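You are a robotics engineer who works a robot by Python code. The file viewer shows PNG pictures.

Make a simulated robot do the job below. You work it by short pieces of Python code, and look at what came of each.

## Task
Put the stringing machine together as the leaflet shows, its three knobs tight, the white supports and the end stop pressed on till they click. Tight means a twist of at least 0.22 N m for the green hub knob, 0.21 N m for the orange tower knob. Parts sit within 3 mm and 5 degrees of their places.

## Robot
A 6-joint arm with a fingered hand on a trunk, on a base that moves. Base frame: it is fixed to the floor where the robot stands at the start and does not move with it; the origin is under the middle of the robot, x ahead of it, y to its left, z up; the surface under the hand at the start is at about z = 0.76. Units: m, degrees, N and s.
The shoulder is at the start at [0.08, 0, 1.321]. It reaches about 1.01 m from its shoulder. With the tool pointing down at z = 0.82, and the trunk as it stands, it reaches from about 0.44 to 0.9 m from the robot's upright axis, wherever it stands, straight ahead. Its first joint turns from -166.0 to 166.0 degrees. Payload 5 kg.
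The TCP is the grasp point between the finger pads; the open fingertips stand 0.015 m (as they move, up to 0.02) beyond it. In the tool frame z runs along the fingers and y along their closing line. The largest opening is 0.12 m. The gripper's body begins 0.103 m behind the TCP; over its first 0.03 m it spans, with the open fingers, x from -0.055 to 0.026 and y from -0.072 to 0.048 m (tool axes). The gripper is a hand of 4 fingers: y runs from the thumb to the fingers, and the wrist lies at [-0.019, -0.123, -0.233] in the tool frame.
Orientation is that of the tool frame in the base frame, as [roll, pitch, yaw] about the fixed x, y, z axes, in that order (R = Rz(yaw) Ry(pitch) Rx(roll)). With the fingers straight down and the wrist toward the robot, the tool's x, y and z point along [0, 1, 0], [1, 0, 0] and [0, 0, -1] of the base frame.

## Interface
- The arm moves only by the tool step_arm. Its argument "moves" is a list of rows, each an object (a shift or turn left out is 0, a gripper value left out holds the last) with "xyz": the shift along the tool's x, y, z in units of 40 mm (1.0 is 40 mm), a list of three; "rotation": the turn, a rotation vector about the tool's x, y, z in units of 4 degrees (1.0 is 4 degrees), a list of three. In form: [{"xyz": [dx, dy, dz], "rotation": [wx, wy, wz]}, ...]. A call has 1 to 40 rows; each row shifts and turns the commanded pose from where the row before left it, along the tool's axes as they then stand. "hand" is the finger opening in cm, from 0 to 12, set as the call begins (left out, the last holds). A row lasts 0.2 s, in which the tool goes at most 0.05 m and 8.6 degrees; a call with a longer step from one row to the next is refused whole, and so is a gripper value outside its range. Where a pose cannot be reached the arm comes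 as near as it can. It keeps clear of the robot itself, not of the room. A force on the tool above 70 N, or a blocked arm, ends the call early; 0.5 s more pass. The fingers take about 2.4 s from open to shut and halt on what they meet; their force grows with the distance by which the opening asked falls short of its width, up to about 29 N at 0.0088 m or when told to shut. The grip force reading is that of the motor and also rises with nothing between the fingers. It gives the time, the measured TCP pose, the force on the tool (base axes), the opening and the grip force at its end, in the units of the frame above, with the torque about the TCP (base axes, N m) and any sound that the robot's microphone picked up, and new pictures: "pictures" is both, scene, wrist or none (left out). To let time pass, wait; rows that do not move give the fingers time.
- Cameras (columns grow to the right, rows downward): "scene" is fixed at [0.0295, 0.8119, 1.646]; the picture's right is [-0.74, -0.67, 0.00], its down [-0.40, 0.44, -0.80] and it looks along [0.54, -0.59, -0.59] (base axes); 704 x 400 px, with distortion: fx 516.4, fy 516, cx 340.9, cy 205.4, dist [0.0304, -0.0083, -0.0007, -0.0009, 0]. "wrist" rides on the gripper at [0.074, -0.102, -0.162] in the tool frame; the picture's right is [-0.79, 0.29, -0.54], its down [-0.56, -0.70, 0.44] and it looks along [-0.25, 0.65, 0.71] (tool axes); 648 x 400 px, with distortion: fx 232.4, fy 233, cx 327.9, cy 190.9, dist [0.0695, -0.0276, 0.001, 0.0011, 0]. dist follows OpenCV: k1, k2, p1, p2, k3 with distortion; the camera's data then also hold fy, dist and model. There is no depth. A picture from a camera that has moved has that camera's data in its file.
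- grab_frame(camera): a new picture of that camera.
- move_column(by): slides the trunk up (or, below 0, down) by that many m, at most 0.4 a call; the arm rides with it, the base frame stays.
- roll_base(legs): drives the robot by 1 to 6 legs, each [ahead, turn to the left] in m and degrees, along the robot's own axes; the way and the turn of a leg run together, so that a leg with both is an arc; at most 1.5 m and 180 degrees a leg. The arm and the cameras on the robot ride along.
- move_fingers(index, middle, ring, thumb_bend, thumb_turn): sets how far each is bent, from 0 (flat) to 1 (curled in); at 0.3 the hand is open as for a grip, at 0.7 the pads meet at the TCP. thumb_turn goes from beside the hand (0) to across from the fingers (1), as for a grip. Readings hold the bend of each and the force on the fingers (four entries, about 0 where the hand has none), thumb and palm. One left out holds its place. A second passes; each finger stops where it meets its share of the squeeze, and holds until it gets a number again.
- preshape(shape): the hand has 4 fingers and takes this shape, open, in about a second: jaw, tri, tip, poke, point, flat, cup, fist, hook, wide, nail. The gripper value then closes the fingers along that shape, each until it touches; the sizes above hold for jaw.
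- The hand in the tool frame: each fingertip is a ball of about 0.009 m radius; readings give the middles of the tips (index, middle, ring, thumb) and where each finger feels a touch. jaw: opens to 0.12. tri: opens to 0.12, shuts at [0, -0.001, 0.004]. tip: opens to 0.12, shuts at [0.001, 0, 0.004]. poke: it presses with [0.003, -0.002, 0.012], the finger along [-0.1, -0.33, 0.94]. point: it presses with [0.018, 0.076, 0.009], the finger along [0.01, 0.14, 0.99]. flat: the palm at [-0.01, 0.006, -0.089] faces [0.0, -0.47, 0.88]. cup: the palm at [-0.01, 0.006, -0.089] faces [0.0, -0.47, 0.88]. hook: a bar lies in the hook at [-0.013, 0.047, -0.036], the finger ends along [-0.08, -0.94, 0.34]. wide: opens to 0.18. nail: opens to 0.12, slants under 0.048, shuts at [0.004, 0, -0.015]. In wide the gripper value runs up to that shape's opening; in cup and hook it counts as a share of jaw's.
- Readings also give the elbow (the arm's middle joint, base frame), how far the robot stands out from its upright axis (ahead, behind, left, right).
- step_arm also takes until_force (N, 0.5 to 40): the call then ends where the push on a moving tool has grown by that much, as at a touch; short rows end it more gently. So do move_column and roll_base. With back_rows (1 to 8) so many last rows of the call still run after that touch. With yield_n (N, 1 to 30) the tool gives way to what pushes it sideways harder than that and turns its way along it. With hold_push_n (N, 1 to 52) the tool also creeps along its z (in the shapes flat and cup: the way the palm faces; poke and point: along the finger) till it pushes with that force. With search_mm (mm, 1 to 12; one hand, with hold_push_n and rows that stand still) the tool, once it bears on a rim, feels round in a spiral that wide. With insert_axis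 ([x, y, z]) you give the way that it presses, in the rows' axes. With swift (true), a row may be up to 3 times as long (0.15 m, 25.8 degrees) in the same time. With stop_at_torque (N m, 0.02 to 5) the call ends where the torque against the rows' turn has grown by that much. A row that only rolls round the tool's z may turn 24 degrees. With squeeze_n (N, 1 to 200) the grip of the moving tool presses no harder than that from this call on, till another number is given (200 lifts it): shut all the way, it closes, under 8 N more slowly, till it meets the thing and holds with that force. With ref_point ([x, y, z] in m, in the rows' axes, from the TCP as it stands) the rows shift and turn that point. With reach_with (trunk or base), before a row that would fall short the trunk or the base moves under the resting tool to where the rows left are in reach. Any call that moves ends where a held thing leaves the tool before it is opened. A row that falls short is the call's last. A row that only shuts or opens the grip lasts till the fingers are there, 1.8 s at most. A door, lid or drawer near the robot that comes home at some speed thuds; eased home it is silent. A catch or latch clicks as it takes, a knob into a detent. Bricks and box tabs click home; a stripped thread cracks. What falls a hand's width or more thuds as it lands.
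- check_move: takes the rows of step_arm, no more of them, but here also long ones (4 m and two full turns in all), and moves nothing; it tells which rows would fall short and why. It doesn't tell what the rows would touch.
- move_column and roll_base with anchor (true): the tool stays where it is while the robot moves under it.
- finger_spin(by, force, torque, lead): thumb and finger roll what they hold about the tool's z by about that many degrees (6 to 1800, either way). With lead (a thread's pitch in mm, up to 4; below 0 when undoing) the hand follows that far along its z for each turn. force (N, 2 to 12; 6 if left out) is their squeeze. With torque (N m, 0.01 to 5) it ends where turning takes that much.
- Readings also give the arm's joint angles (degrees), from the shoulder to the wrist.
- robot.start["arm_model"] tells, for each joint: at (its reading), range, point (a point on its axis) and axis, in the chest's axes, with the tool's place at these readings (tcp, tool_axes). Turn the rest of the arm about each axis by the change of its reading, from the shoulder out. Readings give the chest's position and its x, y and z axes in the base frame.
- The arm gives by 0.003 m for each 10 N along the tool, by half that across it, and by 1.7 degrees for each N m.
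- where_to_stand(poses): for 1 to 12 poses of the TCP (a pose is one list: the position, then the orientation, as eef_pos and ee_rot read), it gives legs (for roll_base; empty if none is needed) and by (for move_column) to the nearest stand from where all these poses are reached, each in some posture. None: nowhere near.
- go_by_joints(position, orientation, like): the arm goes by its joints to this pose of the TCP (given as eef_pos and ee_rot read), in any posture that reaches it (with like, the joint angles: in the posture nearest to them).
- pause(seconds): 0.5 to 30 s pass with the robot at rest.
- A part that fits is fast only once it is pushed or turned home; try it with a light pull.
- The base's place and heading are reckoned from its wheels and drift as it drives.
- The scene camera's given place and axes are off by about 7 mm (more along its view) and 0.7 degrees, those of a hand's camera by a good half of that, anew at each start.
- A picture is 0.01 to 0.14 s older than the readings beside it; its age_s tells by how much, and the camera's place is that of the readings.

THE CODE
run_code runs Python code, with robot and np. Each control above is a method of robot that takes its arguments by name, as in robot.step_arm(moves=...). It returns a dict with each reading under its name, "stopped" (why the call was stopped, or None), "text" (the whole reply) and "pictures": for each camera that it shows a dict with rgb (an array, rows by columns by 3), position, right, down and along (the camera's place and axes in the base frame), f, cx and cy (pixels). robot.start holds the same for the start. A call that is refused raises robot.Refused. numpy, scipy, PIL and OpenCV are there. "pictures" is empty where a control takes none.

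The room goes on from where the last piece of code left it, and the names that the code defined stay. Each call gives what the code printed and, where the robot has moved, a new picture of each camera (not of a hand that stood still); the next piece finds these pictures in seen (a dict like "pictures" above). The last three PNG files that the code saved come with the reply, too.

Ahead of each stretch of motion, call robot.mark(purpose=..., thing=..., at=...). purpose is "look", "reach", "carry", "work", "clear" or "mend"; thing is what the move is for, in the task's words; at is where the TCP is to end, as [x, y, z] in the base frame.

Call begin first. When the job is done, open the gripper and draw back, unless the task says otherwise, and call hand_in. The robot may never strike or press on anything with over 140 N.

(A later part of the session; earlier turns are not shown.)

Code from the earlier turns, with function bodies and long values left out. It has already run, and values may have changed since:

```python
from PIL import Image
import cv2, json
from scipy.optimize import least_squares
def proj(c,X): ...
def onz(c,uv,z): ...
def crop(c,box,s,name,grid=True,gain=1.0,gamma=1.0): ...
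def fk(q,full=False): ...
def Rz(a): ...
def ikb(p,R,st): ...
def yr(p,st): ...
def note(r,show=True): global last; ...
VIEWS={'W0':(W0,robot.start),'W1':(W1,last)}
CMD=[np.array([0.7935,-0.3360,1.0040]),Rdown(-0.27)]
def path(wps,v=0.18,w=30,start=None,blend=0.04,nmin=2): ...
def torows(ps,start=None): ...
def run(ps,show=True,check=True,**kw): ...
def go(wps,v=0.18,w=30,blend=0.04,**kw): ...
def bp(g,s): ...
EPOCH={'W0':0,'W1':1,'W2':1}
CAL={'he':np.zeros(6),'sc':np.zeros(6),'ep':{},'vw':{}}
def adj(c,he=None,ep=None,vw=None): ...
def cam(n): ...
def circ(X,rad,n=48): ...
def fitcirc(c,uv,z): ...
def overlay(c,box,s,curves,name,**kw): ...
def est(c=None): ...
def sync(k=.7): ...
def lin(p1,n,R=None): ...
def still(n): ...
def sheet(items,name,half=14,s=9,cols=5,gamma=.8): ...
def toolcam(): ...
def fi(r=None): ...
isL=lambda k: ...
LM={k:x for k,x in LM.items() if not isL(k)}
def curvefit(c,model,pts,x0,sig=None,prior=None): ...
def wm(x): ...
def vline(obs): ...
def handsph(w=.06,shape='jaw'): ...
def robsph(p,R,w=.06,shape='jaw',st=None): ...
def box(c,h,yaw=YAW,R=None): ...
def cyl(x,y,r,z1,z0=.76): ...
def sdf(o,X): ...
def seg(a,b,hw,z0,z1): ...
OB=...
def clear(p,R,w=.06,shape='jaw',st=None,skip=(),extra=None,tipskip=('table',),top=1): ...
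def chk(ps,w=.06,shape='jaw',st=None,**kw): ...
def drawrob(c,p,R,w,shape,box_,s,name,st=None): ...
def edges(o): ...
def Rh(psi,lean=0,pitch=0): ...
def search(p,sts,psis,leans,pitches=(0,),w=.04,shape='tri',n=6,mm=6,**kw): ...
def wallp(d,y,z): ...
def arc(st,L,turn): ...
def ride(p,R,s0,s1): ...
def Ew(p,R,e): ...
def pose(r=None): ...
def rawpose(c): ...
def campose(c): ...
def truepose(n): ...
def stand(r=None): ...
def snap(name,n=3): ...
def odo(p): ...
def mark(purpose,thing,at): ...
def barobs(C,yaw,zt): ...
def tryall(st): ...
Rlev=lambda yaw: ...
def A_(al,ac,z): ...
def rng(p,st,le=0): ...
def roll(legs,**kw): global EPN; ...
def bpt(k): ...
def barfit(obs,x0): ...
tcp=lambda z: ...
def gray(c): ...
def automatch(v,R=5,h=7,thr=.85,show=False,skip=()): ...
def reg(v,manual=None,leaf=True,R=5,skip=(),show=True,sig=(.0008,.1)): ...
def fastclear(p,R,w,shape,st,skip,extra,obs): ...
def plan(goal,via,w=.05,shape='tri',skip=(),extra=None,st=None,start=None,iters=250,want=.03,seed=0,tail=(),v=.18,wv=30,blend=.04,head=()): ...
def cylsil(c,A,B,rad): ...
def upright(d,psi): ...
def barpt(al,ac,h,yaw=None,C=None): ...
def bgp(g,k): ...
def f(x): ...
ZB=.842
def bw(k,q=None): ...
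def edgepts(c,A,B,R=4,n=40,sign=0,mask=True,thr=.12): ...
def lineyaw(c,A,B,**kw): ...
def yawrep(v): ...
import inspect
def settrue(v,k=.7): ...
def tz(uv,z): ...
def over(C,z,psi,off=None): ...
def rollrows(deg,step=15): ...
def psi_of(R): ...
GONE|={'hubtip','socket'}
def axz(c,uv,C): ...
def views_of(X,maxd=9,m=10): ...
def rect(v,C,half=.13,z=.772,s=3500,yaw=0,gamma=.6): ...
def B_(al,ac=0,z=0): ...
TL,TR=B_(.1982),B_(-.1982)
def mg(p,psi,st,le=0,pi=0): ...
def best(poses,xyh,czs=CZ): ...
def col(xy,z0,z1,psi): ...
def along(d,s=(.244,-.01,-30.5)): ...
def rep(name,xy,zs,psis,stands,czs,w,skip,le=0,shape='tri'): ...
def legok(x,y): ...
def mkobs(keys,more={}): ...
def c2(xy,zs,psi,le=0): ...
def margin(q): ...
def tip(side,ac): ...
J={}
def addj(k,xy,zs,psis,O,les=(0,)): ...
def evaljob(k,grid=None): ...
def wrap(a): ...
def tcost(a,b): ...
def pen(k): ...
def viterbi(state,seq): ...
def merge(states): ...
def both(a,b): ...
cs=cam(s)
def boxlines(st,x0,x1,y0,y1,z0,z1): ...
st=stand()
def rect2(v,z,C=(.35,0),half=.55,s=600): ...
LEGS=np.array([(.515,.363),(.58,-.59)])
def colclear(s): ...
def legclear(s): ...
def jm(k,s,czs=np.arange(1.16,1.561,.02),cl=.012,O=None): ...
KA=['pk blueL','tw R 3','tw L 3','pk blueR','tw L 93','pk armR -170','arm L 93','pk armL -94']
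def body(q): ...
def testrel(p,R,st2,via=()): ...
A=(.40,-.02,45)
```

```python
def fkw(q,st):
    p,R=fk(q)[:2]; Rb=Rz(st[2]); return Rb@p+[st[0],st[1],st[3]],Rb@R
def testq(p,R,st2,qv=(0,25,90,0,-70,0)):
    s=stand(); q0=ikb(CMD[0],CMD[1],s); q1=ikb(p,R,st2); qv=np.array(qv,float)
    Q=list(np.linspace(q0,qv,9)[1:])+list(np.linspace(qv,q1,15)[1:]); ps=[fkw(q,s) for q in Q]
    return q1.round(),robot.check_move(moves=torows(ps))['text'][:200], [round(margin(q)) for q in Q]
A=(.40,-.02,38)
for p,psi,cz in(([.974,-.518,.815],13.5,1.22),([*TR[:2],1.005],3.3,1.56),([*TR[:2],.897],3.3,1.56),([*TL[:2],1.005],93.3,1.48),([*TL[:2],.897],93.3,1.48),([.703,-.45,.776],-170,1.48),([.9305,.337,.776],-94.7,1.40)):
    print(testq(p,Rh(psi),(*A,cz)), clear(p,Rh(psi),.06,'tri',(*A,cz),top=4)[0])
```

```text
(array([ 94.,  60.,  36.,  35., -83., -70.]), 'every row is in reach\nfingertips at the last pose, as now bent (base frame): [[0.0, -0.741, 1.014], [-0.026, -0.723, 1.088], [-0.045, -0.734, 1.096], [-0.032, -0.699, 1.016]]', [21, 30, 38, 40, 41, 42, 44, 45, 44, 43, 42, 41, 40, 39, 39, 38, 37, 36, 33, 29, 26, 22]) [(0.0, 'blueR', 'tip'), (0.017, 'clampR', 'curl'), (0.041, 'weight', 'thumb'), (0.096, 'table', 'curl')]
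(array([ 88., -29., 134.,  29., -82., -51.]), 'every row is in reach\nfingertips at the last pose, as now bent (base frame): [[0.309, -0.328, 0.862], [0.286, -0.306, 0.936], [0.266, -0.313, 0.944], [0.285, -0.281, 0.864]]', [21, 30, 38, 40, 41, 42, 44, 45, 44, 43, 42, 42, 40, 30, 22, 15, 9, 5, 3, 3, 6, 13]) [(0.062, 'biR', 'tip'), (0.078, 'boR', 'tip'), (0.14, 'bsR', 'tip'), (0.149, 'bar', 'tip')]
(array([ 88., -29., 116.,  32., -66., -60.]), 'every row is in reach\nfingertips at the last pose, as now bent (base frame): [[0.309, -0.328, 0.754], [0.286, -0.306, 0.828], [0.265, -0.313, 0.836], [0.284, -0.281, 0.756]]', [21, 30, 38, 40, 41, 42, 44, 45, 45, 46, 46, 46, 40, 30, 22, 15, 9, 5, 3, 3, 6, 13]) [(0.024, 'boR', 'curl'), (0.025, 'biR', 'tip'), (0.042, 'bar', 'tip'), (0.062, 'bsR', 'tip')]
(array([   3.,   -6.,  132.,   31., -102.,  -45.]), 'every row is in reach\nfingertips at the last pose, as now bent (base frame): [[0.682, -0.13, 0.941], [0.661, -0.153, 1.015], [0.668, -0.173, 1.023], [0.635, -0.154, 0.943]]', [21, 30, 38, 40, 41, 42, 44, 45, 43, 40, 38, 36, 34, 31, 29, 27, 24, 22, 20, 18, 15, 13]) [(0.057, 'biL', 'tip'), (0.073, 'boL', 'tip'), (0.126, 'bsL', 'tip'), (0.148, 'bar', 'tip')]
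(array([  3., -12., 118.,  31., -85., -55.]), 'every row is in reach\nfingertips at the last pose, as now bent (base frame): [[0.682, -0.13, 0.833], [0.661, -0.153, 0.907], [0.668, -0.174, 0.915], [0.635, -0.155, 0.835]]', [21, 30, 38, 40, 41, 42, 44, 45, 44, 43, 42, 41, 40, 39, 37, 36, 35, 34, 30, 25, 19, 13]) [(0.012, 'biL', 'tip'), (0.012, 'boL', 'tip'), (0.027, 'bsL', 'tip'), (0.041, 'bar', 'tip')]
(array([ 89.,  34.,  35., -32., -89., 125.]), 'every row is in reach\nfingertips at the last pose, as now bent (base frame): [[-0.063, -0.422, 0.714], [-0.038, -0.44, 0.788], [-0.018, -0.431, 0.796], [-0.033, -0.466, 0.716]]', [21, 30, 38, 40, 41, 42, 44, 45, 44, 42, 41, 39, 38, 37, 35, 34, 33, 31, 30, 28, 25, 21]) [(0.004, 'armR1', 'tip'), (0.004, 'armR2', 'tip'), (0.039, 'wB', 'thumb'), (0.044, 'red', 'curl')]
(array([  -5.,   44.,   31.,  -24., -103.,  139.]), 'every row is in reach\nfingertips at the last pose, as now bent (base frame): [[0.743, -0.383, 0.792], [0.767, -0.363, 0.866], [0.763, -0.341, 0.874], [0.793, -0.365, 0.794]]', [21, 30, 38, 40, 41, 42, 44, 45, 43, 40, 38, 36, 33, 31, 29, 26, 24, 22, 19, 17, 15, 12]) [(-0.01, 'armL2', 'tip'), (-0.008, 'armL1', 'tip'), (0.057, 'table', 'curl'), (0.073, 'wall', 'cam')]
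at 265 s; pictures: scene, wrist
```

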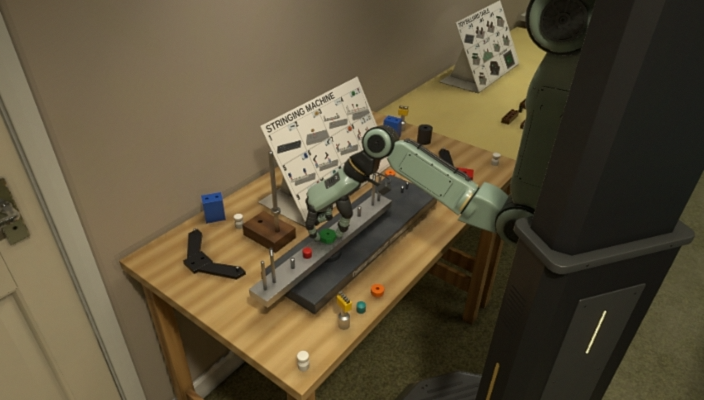

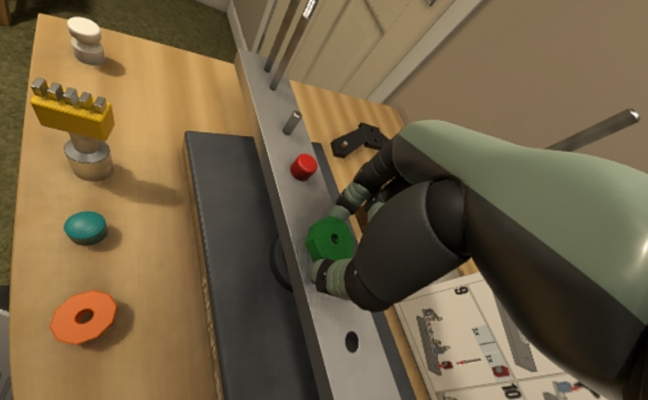

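```python
OB['blueL']=box([1.0544,.1922,.795],[.027,.02,.035],60); OB['blueR']=box([.974,-.518,.795],[.027,.02,.035],13.5)
OB['red']=box([.5944,-.3576,.805],[.026,.0215,.045],28); OB['drum']=box([.5944+.03*.47,-.3576-.03*.883,.81],[.022,.01,.022],28)
OB['clampL']=box([.527,.242,.805],[.023,.014,.045],-20); OB['clampR']=box([.979,-.587,.805],[.023,.014,.045],31)
for A in[(.40,-.02,38),(.41,-.015,38),(.40,-.01,38)]:
  for cz in(1.50,1.53,1.555):
    print(A,cz,[(round(m),c[0],c[1]) for c,m in [clear([1.0544,.1922,z],Rh(-30),.055,'tri',(*A,cz),skip=('blueL','wall','wBL','table')) for z in(.812,.86,.92)]],[round(mg([*TR[:2],z],3.3,(*A,cz))) for z in(1.005,.897)])
print(clear([1.0544,.1922,.812],Rh(-30),.055,'tri',(*A,1.53),top=5))
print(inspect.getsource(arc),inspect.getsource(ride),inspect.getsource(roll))
```

```text
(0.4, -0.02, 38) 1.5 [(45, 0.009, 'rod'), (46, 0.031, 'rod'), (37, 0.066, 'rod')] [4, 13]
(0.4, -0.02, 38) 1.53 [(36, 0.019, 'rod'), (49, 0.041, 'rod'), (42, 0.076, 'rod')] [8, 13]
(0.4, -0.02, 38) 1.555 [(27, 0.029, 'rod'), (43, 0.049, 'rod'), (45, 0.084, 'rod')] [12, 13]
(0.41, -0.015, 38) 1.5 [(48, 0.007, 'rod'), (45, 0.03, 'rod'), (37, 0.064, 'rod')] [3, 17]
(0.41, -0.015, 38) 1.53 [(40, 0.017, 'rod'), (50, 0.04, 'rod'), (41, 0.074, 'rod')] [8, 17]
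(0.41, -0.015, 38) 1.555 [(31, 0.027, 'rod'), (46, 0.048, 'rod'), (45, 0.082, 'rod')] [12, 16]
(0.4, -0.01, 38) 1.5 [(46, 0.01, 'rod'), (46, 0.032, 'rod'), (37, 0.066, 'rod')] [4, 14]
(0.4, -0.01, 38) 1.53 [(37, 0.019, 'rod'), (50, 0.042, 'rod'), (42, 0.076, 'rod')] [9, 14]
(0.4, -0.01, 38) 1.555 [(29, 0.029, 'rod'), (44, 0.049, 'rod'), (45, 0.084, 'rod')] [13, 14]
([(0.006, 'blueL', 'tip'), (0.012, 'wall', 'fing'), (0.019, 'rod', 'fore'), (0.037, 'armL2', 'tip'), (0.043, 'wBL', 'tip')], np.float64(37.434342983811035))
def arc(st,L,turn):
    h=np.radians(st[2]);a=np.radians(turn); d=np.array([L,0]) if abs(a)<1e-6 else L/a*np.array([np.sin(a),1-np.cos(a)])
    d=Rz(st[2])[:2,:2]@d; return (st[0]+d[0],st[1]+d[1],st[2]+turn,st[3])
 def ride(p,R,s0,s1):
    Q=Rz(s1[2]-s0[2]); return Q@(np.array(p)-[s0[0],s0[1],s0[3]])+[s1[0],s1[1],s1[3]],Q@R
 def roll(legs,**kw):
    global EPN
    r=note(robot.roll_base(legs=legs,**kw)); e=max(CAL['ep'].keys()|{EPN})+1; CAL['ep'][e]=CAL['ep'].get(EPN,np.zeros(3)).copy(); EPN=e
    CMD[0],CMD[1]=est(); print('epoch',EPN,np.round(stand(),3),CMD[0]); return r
at 265 s; pictures: none, as the robot has not moved
```

```python
s0=(*stand()[:3],1.555)
def legs_to(s0,x,y,h):
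    a=h-s0[2]; f=lambda v:np.array(arc(arc(s0,v[0],0),v[1],a)[:2])-[x,y]; v=least_squares(f,[.03,.13]).x; return [[float(v[0]),0.],[float(v[1]),float(a)]]
LG=legs_to(s0,.402,-.015,38); print(LG)
def sweep(s0,LG,n=6):
    S=[s0]
    for L,a in LG: b=S[-1]; S+=[arc(b,L*k/n,a*k/n) for k in range(1,n+1)]
    return S
SW=sweep(s0,LG); print(min(legclear(s) for s in SW),min(colclear(s) for s in SW))
for p in([.99,.21,1.02],[1.0,.2,1.0],[.96,.22,1.02],[1.02,.2,1.03]):
    r=[clear(p,Rh(-25),.06,'tri',s) for s in SW]; print(p,min(x[0] for x in r),[round(x[1]) for x in r])
```

```text
[[0.029840025189836934, 0.0], [0.14018469328995614, 68.53142626108993]]
0.08452883290543167 0.0717230235644376
[0.99, 0.21, 1.02] (0.073, 'wall', 'fing') [41, 42, 41, 41, 40, 40, 39, 36, 33, 30, 29, 28, 28]
[1.0, 0.2, 1.0] (0.063, 'wall', 'fing') [36, 37, 38, 39, 40, 41, 42, 39, 36, 34, 33, 32, 32]
[0.96, 0.22, 1.02] (0.097, 'rod', 'curl') [38, 38, 37, 37, 36, 36, 36, 32, 30, 28, 26, 26, 26]
[1.02, 0.2, 1.03] (0.043, 'wall', 'fing') [34, 35, 37, 38, 39, 40, 41, 38, 34, 32, 30, 29, 29]
at 265 s; pictures: none, as the robot has not moved
```

```python
CMD[0],CMD[1]=est()
mark('clear','green hub knob',CMD[0]+[0,0,.135])
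r=run(still(3),hand=5.6); fi()
r=note(robot.move_column(by=.135)); CMD[0],CMD[1]=est(); print(stand(),CMD[0])
mark('reach','blue tower',[1.0544,.1922,.812])
r=note(robot.preshape(shape='tri')); CMD[0],CMD[1]=est()
ps=plan(([1.0,.2,1.0],Rh(-28)),[([.76,.2,1.06],Rh(20)),([.9,.22,1.08],Rh(-15))],w=.09,shape='tri',iters=150,v=.2,wv=40,want=.035)
```

```text
t 266.6 pos [0.6847, 0.1191, 0.8593] rot [179.9, -0.3, 141.0] F [-0.1, -0.4, -0.1] T [-0.01, 0.0, -0.01] w 0.0562 ff 0.2 q [-42.0, -7.8, 0.0, 118.0, 23.0, -80.8, -37.2] stop None
{'mean force': [0.31, -0.32, -0.06], "joints allow a turn about the tool's z of": [110.0, -60.0]}
   meas-cmd mm [-0.2 -0.8  0.6] deg [ 0.04  0.23 -0.48]
   tips [-0.0003, 0.0374, 0.0055] [-0.012, -0.0043, -0.0565] [-0.0005, -0.0382, 0.0031] forces [0.0, 0.1, 0.1, 0.0, 0.0, 0.0] bend [0.51, 0.93, 0.95, 0.5, 1.0]
t 268.8 pos [0.6849, 0.1195, 0.9935] rot [179.9, -0.3, 141.0] F [0.1, -0.2, 0.5] T [0.0, 0.01, -0.02] w 0.0562 ff 0.1 q [-42.0, -7.8, 0.0, 117.8, 23.0, -80.7, -37.2] stop None
(0.24450101949041197, -0.00833657632522091, -30.52357871507774, 1.5547) [0.6847 0.1215 0.9938]
t 269.7 pos [0.685, 0.1196, 0.9939] rot [179.9, -0.3, 141.0] F [0.2, 0.2, 0.3] T [-0.01, -0.01, 0.0] w 0.1092 ff 0.1 q [-42.0, -7.7, 0.0, 117.9, 23.0, -80.7, -37.2] stop None
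via [[0.787, 0.209, 1.083], [0.916, 0.231, 1.017]]
rows 13 min joint margin 14 at 0 [(0.055, 'rod', 'tip', 3), (0.057, 'wall', 'fing', 12), (0.084, 'leaflet', 'curl', 12), (0.124, 'stud', 'tip', 0)]
at 270 s; pictures: scene, wrist
```

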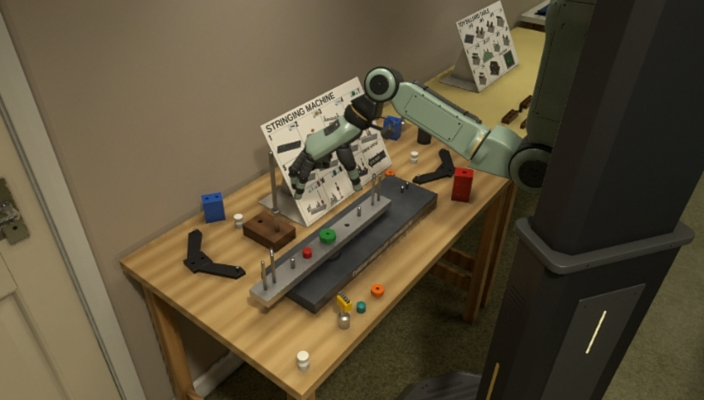

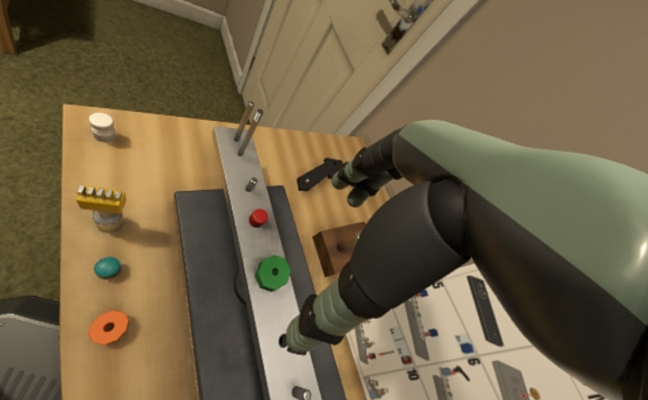

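```python
c=snap('W44'); reg('W44')
r=run(ps,hand=5.8)
c=snap('W45'); reg('W45'); print(truepose('W45')[0],CMD[0])
LG=legs_to(stand(),.402,-.015,38); print(LG)
r=roll(LG,anchor=True); print(r['text'][-400:])
c=snap('W46'); crop(VIEWS['W45'][0],(0,0,648,400),1.5,'a.png'); crop(c,(0,0,648,400),1.5,'b.png')
```

```text
reg W44 ['aLh1', 'aLp1', 'or2', 'baseBL', 'baseFL'] 0 rms 0.28 corr mm [ 1.4  0.1 -0.4] [-0.01 -0.09 -0.05]
t 273.2 pos [1.0011, 0.196, 1.0] rot [-180.0, 0.3, 61.9] F [0.4, -0.2, 0.0] T [-0.03, -0.02, 0.01] w 0.0577 ff 0.0 q [-57.5, 41.9, 0.0, 47.2, -32.0, -69.2, 61.3] stop None
{"joints allow a turn about the tool's z of": [20.0, -90.0]}
   meas-cmd mm [ 1. -2.  0.] deg [-0.26  0.14 -0.05]
reg W45 ['aLh2', 'bLh1', 'bLh2', 'blueLb1', 'blueLb2', 'blueLt2'] 0 rms 0.41 corr mm [0.6 0.4 0.4] [ 0.04 -0.08  0.01]
[1.001  0.199  0.9996] [1.  0.2 1. ]
[[0.030405292211679955, 0.0], [0.13976954374216316, 68.52357871507775]]
t 284.3 pos [0.9983, 0.1945, 1.0] rot [179.9, 0.2, 61.6] F [-0.5, 1.5, 0.9] T [0.0, -0.04, 0.01] w 0.0577 ff 0.1 q [11.6, 13.2, 0.0, 94.4, -29.6, -84.7, 51.1] stop None
epoch 5 [ 0.401 -0.016 37.624  1.555] [0.9987 0.1955 1.    ]
0.0085, -0.0648], [-0.0005, -0.0392, 0.0028]]
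joint angles: [11.6, 13.2, 0.0, 94.4, -29.6, -84.7, 51.1]
elbow: [0.5816, 0.0874, 1.1679]
trunk travel left (down, up): [-0.834, 0.006]
robot x, y, heading: [0.4006, -0.0181, 37.7]
stands out: [0.654, 0.296, 0.338, 0.338]
chest position: [0.4007, -0.0171, 1.5549]
chest axes: [[0.7925, 0.6098, -0.0002], [-0.6098, 0.7925, -0.0001], [0.0002, 0.0002, 1.0]]
at 284 s; pictures: scene, wrist, a.png, b.png
```

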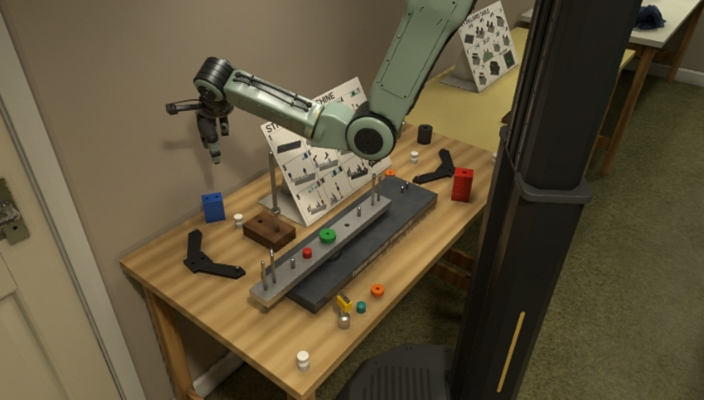

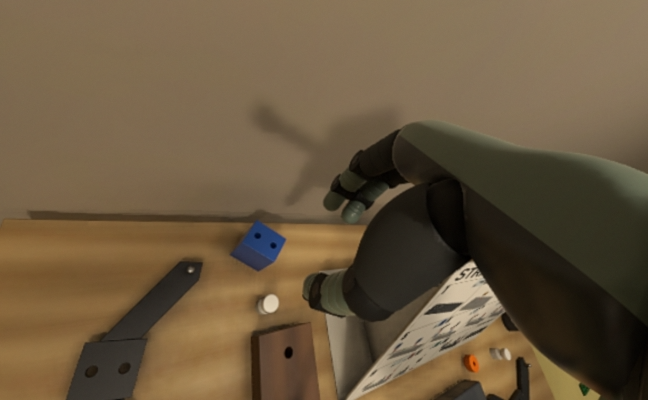

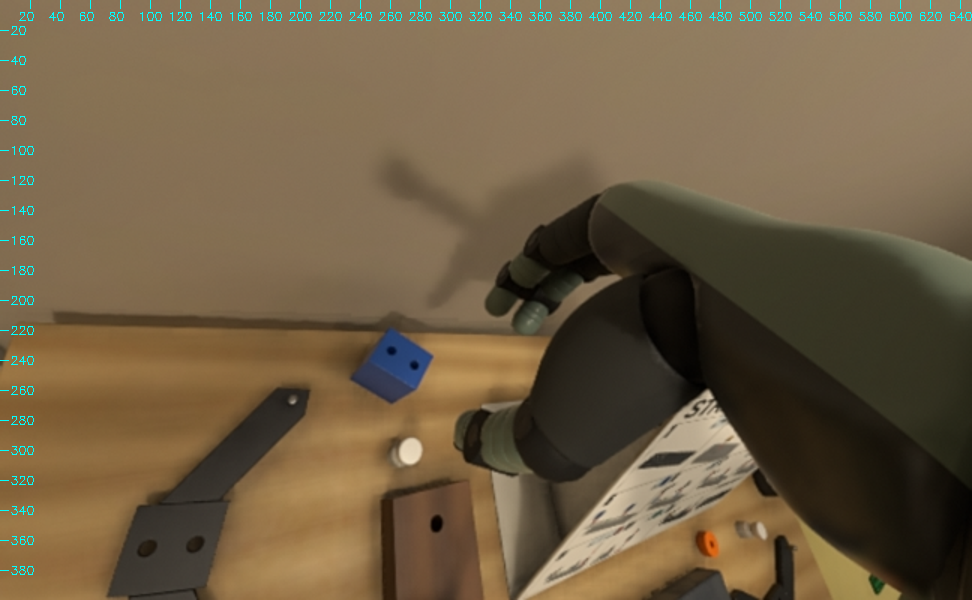

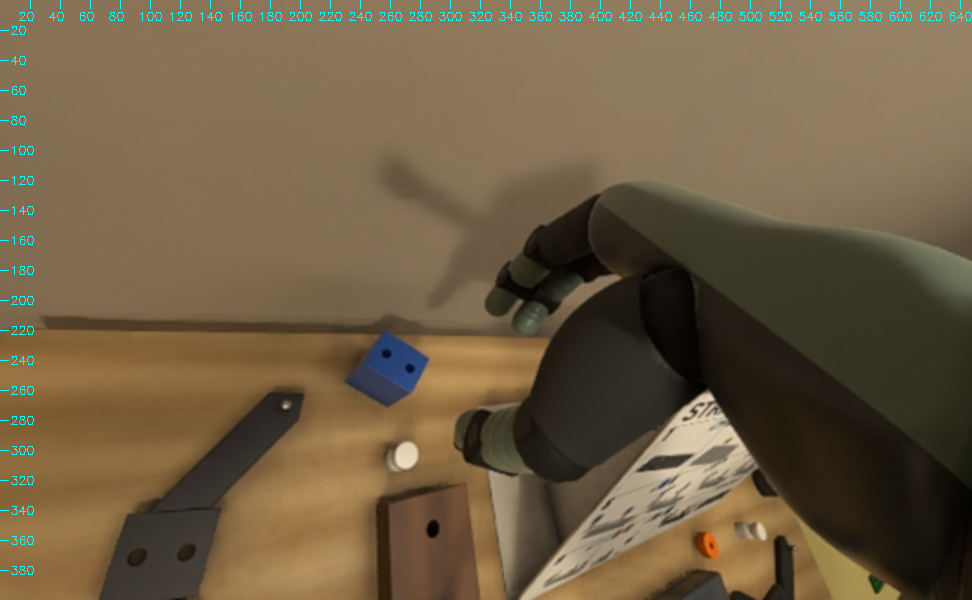

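```python
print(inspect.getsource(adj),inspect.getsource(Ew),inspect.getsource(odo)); print(CAL['ep'])
def track(v0,v1,uv):
    g=lambda v:cv2.cvtColor((np.sqrt(VIEWS[v][0]['rgb']/255.)*255).astype(np.uint8),cv2.COLOR_RGB2GRAY)
    p,stt,er=cv2.calcOpticalFlowPyrLK(g(v0),g(v1),np.array(uv,np.float32).reshape(-1,1,2),None,winSize=(15,15),maxLevel=2); return p.reshape(-1,2)
def epochfit(v,X,uv,sig=(.01,.01,1.)):
    e=EPOCH[v]; base=adj(VIEWS[v][0],CAL['he']); e0=CAL['ep'][e].copy(); S=np.array([sig[0],sig[1],np.radians(sig[2])])
    f=lambda x:np.r_[((proj(adj(base,None,e0+x[:3],x[3:]),X)-uv)/.4).ravel(),x[:3]/S,x[3:]/np.r_[[.0007]*3,[np.radians(.1)]*3]]
    s=least_squares(f,np.zeros(9),loss='soft_l1',x_scale=.001); CAL['ep'][e]=e0+s.x[:3]; CAL['vw'][v]=s.x[3:]
    print('epoch',e,CAL['ep'][e],'view',(s.x[3:6]*1e3).round(1),np.degrees(s.x[6:]).round(2),'res',np.linalg.norm(proj(cam(v),X)-uv,axis=1).round(1))
c=cam('W45'); ks=['aLh1','aLh2','aLp2','bLh1','bLh2','wBL','or1','wB','blueLb1','blueLb2']
uv0=np.array([proj(c,LM[k])[0] for k in ks]); X=np.array([LM[k] for k in ks])
ex_=[((290.7,348.7),.795),((311.5,320.5),.795),((151.5,333.3),.772),((90.7,336.7),.772),((585,389),.74),((255,329),.76)]
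uv0=np.vstack([uv0,[e[0] for e in ex_]]); X=np.vstack([X,[onz(c,e[0],e[1]) for e in ex_]])
uv1=track('W45','W46',uv0); print((uv1-uv0).round(1))
epochfit('W46',X,uv1); print(stand(),truepose('W46')[0],est()[0])
```

```text
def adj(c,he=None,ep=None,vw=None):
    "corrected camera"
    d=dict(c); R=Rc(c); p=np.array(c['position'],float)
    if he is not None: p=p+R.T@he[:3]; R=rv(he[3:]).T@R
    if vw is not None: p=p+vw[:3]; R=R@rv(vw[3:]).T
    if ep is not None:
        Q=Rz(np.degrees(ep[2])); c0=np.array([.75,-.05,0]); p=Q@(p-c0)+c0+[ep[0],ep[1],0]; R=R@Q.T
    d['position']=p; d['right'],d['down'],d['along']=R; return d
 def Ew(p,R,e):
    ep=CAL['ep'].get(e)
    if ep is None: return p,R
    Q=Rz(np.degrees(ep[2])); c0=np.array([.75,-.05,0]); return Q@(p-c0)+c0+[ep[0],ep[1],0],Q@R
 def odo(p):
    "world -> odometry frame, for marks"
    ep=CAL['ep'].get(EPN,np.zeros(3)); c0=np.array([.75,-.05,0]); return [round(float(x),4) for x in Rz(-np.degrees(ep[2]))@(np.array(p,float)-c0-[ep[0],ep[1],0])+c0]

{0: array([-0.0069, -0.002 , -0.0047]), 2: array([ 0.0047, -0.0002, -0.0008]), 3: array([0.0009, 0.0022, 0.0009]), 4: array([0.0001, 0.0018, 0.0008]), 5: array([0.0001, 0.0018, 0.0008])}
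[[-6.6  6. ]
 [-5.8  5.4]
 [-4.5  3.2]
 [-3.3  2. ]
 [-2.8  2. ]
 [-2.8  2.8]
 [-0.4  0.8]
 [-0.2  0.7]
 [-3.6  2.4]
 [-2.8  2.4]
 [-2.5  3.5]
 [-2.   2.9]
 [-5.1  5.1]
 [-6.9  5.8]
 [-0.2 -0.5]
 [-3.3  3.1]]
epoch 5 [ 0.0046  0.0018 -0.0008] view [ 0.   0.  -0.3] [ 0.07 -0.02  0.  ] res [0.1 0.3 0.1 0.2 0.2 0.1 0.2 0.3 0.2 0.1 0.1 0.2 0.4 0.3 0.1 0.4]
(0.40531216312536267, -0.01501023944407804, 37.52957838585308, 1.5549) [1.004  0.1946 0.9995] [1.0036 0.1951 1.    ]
at 284 s; pictures: none, as the robot has not moved
```

```python
settrue('W46')
BL=(LM['bLh1']+LM['bLh2'])/2; d=LM['bLh1']-LM['bLh2']; aL=np.degrees(np.arctan2(d[1],d[0])); d2=LM['blueLt1']-LM['blueLt2']; print(BL,aL,np.degrees(np.arctan2(d2[1],d2[0])))
ps=path([([BL[0]-.004,BL[1],.90],Rh(-30.5)),([BL[0],BL[1],.858],Rh(-30.5))],v=.15,blend=.02); chk(ps,.054,'tri')
r=run(ps,hand=5.3); fi()
c=snap('W47'); reg('W47'); c=cam('W47'); uv=proj(c,BL)[0]
def rectpts(C,a,hl,hw): return np.array([C+Rz(a)@[sx*hl,sy*hw,0] for sx,sy in((1,1),(1,-1),(-1,-1),(-1,1),(1,1))])
overlay(c,(uv[0]-60,uv[1]-50,uv[0]+50,uv[1]+60),8,[rectpts(BL,59.5,.0265,.02),circ(LM['bLh1'],.0045),circ(LM['bLh2'],.0045),rectpts(BL-[0,0,.0694],59.5,.0265,.02)],'b.png',gamma=.7)
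print(truepose('W47')[0],CMD[0])
```

```text
[1.0543 0.1922 0.8294] 60.047268688437526 59.20640036676895
rows 8 min joint margin 31 at 0 [(0.013, 'wall', 'fing', 6), (0.018, 'blueL', 'tip', 7), (0.048, 'rod', 'fore', 7), (0.078, 'leaflet', 'curl', 1)]
t 286.4 pos [1.0505, 0.1918, 0.858] rot [-180.0, 0.2, 59.7] F [-0.5, 0.0, 0.2] T [0.03, -0.03, 0.04] w 0.0533 ff 0.0 q [14.1, 21.9, 0.0, 57.6, -33.9, -60.3, 65.8] stop None
{"joints allow a turn about the tool's z of": [40.0, -110.0]}
   meas-cmd mm [1.  1.1 0. ] deg [-0.17  0.1   0.15]
   tips [0.0114, 0.0357, 0.0055] [-0.012, 0.0358, 0.0048] [0.0001, -0.0374, 0.0032] forces [0.0, 0.0, 0.0, 0.1, 0.0, 0.0] bend [0.52, 0.52, 0.95, 0.52, 1.0]
reg W47 ['aLp2', 'bLh1', 'blueLb1', 'blueLt4'] 0 rms 0.42 corr mm [-1.  -0.4 -0.4] [-0.03  0.06 -0.02]
[1.0555 0.1921 0.8573] [1.0543 0.1922 0.858 ]
at 286 s; pictures: scene, wrist, b.png
```

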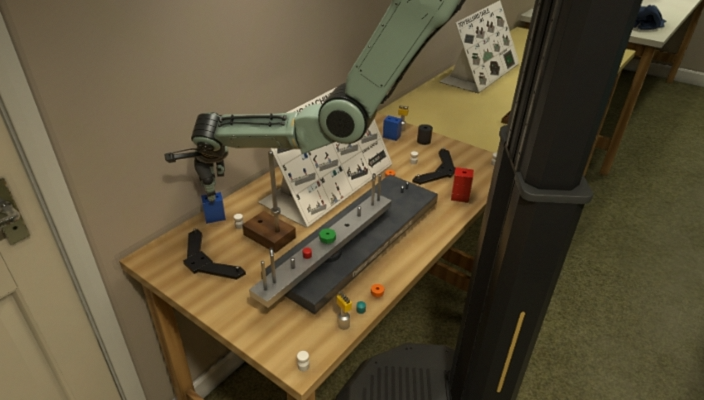

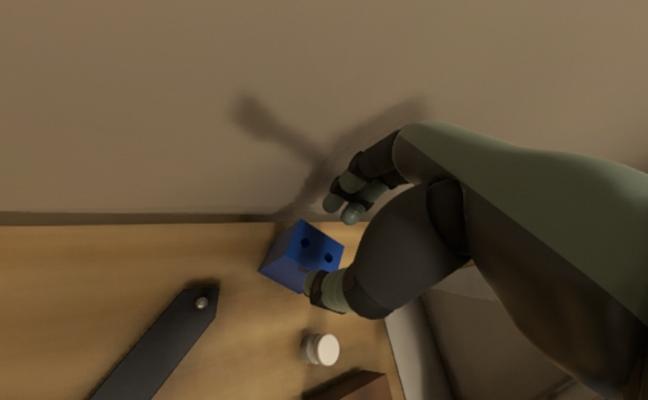

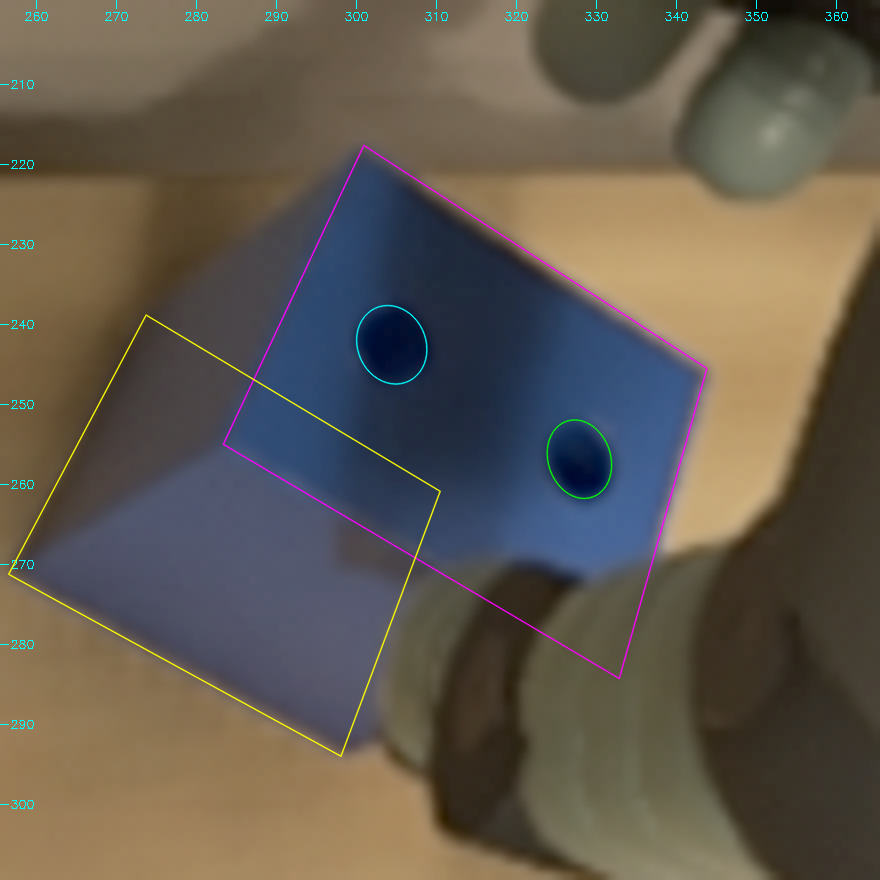

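```python
settrue('W47')
G=np.array([BL[0],BL[1],.816])
r=go([(G,Rh(-30.4))],v=.08); fi()
r=run(still(5),hand=2.5,squeeze_n=16); fi()
c=snap('W48'); reg('W48',skip=('bLh1','bLh2','blueLb1','blueLb2','blueLt1','blueLt2','blueLt3','blueLt4')); print(truepose('W48')[0],CMD[0])
crop(c,(270,180,380,290),8,'b.png',gamma=.6)
```

```text
t 288.2 pos [1.0502, 0.1912, 0.8186] rot [-179.9, 0.0, 59.3] F [0.7, -0.2, 0.1] T [0.0, 0.05, 0.0] w 0.0533 ff 0.1 q [13.9, 25.0, 0.0, 45.2, -37.6, -53.2, 72.9] stop None
{"joints allow a turn about the tool's z of": [20.0, -90.0]}
   meas-cmd mm [0.7 0.5 2.6] deg [ 0.05  0.09 -0.35]
   tips [0.0114, 0.0357, 0.0055] [-0.012, 0.0358, 0.0048] [0.0001, -0.0374, 0.0032] forces [0.1, 0.1, 0.0, 0.1, 0.1, 0.0] bend [0.52, 0.52, 0.95, 0.52, 1.0]
t 290.2 pos [1.0489, 0.1915, 0.8168] rot [-180.0, 0.0, 59.3] F [0.2, -0.5, 1.2] T [-0.05, 0.0, 0.0] w 0.0356 ff 16.0 q [13.8, 25.1, 0.0, 44.9, -37.8, -53.0, 73.2] stop None
{'mean force': [0.55, -0.55, 0.08], 'touch': [[0.0109, 0.0205, 0.0048], [-0.0106, 0.0206, 0.0031], None, [-0.0005, -0.0204, 0.0036]], "joints allow a turn about the tool's z of": [20.0, -90.0]}
   meas-cmd mm [-0.6  0.8  0.8] deg [ 0.    0.   -0.35]
   tips [0.0111, 0.0259, 0.0052] [-0.0104, 0.0261, 0.0029] [-0.0002, -0.0267, 0.0024] forces [7.9, 7.6, 0.0, 0.1, 14.4, 0.1] bend [0.58, 0.59, 1.0, 0.58, 1.0]
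reg W48 ['aLp2'] 0 rms 0.04 corr mm [ 0.1 -0.1  0. ] [-0.01 -0.01  0.  ]
[1.0534 0.193  0.8168] [1.0543 0.1922 0.816 ]
at 290 s; pictures: scene, wrist, b.png
```

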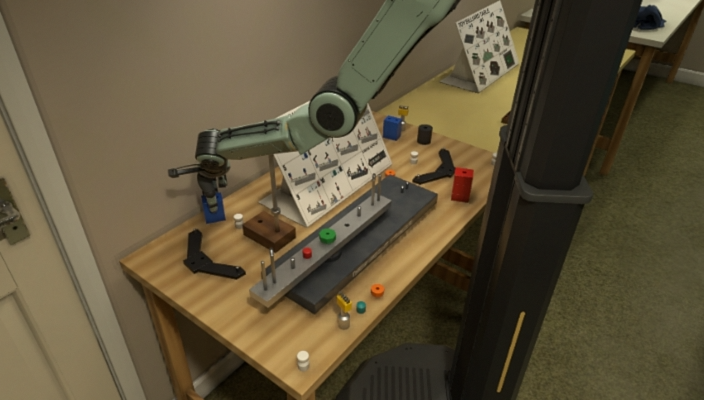

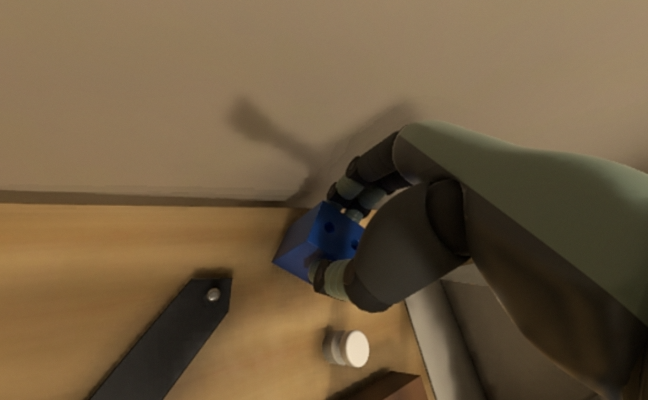

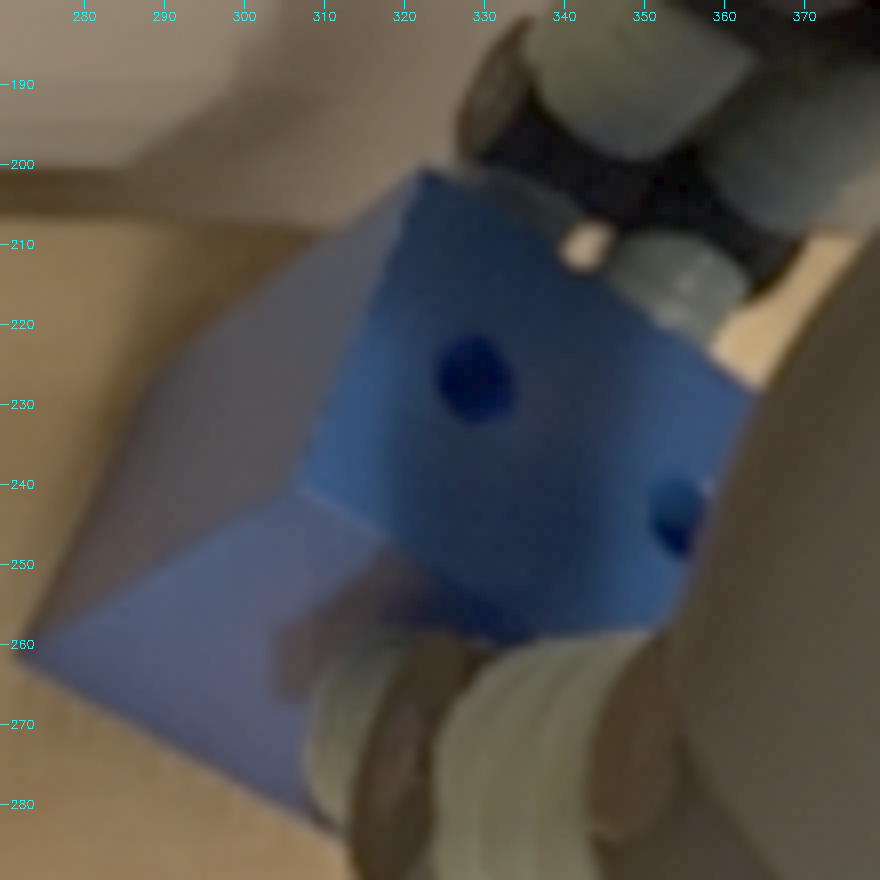

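```python
GONE|={'bLh1','bLh2','blueLb1','blueLb2','blueLt1','blueLt2','blueLt3','blueLt4'}; OB.pop('blueL',None)
TX=np.array([[x,0,z,.025] for x in(-.01,.01) for z in(.005,.038)])
GR=(np.array([TR[0],TR[1],1.022]),Rh(3.3))
best_=None
for seed,via in enumerate([[([.96,.22,1.08],Rh(-20)),([.80,.10,1.12],Rh(0)),([.74,-.06,1.06],Rh(3))],[([.92,.25,.98],Rh(-20)),([.76,.2,1.0],Rh(20)),([.75,0,1.02],Rh(10))]]):
    ps=plan(GR,via,w=.04,shape='tri',extra=TX,head=[(CMD[0]+[-.003,0,.05],CMD[1])],iters=350,v=.18,wv=30,skip=('table','wall'),seed=seed)
    print([round(margin(ikb(p,R,stand()))) for p,R in ps]); globals()['ps%d'%seed]=ps
```

```text
via [[0.935, 0.137, 1.039], [0.887, 0.063, 1.062], [0.796, -0.064, 1.073]]
rows 21 min joint margin 7 at 17 [(0.021, 'biR', 'held', 20), (0.029, 'leaflet', 'held', 9), (0.03, 'rod', 'thumb', 8), (0.038, 'boR', 'held', 20)]
[34, 41, 53, 50, 49, 40, 31, 23, 19, 17, 18, 15, 11, 8, 9, 9, 8, 7, 8, 9, 9]
via [[0.862, 0.236, 0.982], [0.755, 0.174, 1.048], [0.807, -0.038, 1.084]]
rows 26 min joint margin 7 at 22 [(0.021, 'biR', 'held', 25), (0.031, 'rod', 'curl', 11), (0.036, 'wBL', 'held', 2), (0.038, 'boR', 'held', 25)]
[34, 41, 51, 50, 48, 47, 40, 33, 27, 23, 21, 21, 15, 8, 7, 9, 8, 7, 9, 10, 9, 7, 7, 8, 9, 9]
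at 290 s; pictures: none, as the robot has not moved
```

```python
mark('carry','blue tower',[TR[0],TR[1],.899])
r=run(ps0); fi()
c=snap('W49'); reg('W49'); print(truepose('W49')[0],CMD[0]); crop(c,(0,0,648,400),2,'a.png')
c=cam('W49'); 
cur=[]
for al,h in((-.1845,.098),(-.2119,.0807)): cur+=cylsil(c,B_(al,0,ZB),B_(al,0,ZB+h),.004)
overlay(c,(220,180,380,330),6,cur,'b.png',gamma=.7)
```

```text
t 295.1 pos [0.6909, -0.0776, 1.0203] rot [-179.9, -0.3, 93.1] F [0.0, 0.1, -3.6] T [-0.02, 0.03, -0.02] w 0.0348 ff 15.8 q [89.4, -28.8, 0.0, 137.8, 29.7, -86.4, -50.7] stop None
{'touch': [[0.0111, 0.0189, 0.005], [-0.011, 0.0202, 0.0044], None, [0.0001, -0.0205, 0.0028]], "joints allow a turn about the tool's z of": [40.0, -40.0]}
   meas-cmd mm [-1.9  1.1 -1.7] deg [ 0.29  0.12 -0.25]
   tips [0.0111, 0.0259, 0.0052] [-0.0105, 0.0263, 0.0057] [-0.0001, -0.0273, 0.0026] forces [7.5, 7.0, 0.0, 0.0, 14.4, 0.0] bend [0.59, 0.59, 1.0, 0.58, 1.0]
reg W49 ['leafBL', 'rodfoot', 'aLh1', 'aLh2', 'aLp1', 'leafTL', 'baseBL', 'wBL'] 10 rms 0.73 corr mm [-1.  -1.3  1.5] [ 0.1  -0.03 -0.1 ]
[ 0.6947 -0.077   1.0213] [ 0.6974 -0.0769  1.022 ]
at 295 s; pictures: scene, wrist, a.png, b.png
```

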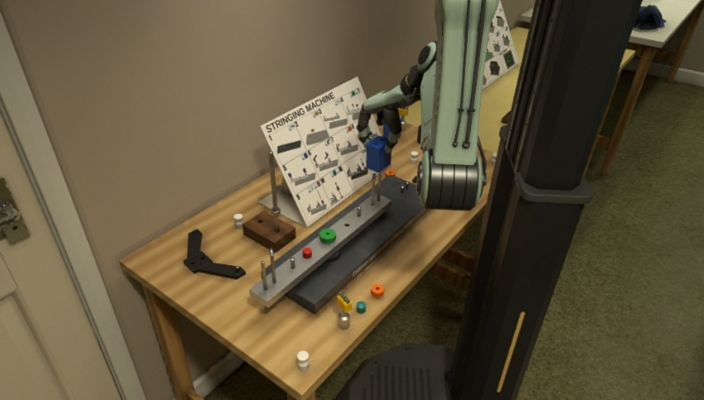

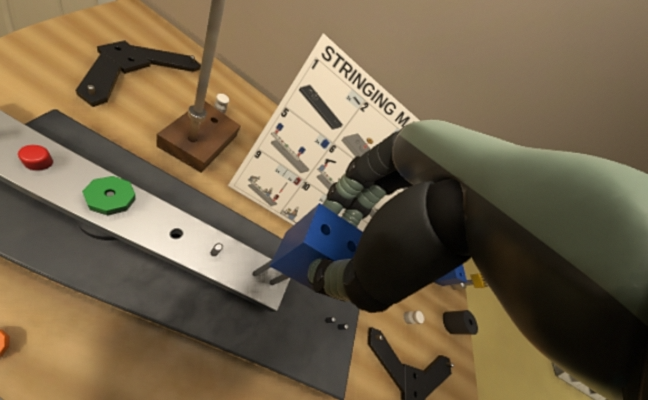

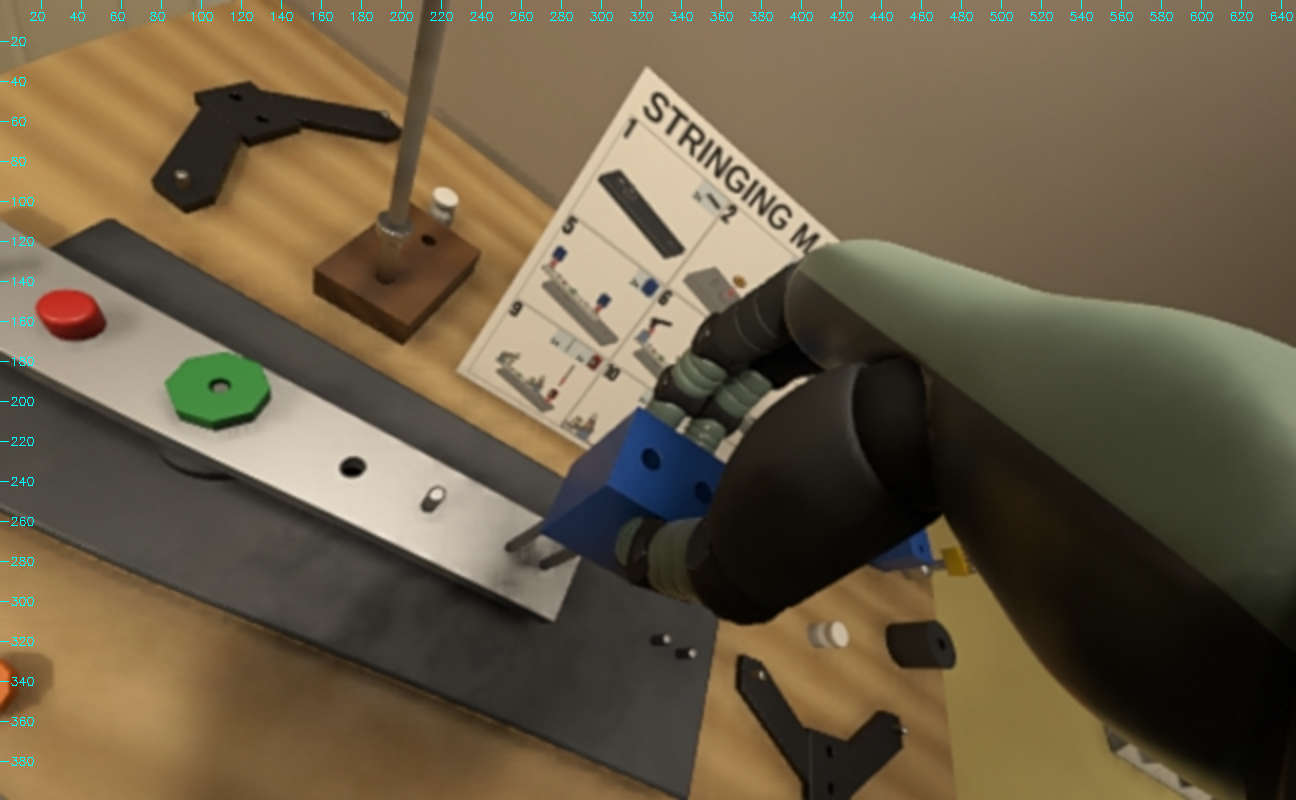

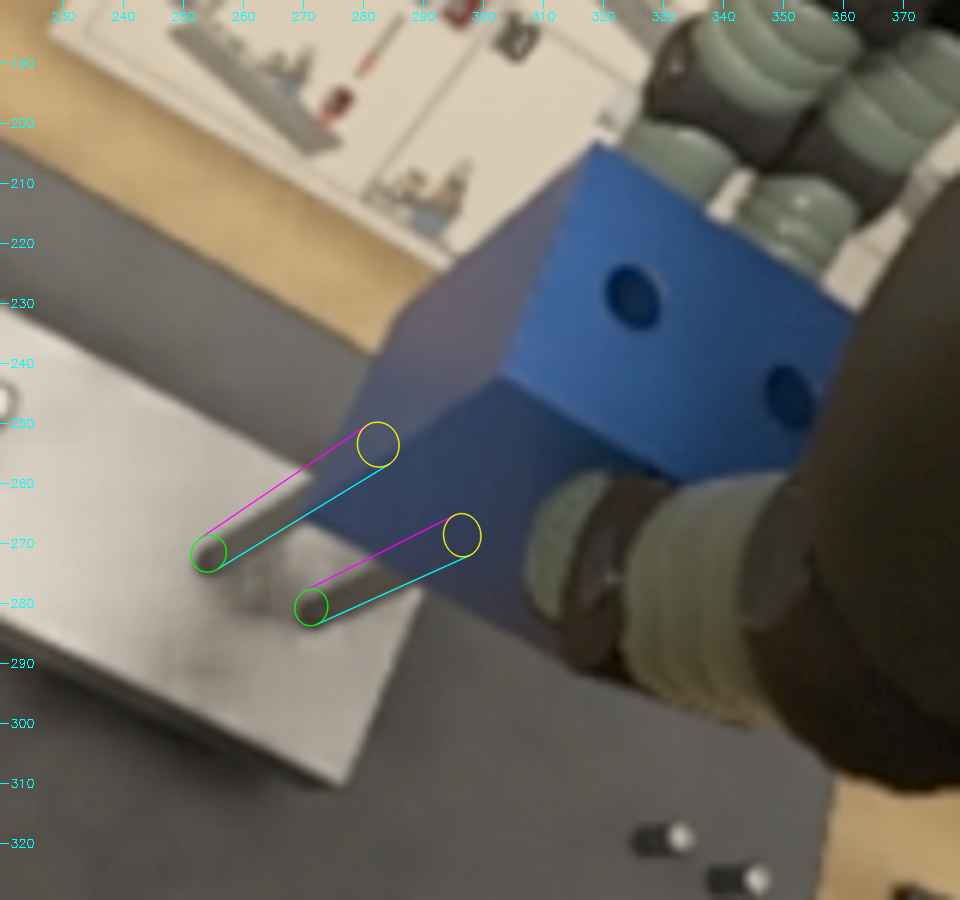

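```python
c=VIEWS['W49'][0]
sheet([('W49','t++',(319,203.3)),('W49','t+-',(303,241.7)),('W49','b+-',(269.5,266)),('W49','b++',(285,233)),('W49','h1',(325,229)),('W49','h2',(351,245.8)),('W49','iR',(254.3,272)),('W49','oR',(271.5,281)),('W49','hole',proj(cam('W49'),B_(-.075,0,ZB))[0]),('W49','sR',proj(cam('W49'),B_(-.1249,0,ZB+.0277))[0]),('W49','green',proj(cam('W49'),B_(0,0,.8625))[0]),('W49','pinA',proj(cam('W49'),LM['pinA'])[0]),('W49','pinB',proj(cam('W49'),LM['pinB'])[0]),('W49','cFR',proj(cam('W49'),B_(-.2345,-.0278,ZB))[0]),('W49','cBR',proj(cam('W49'),B_(-.2345,.0278,ZB))[0])],'a.png',half=12,s=10,gamma=.6)
```

```text
at 295 s; pictures: a.png
```

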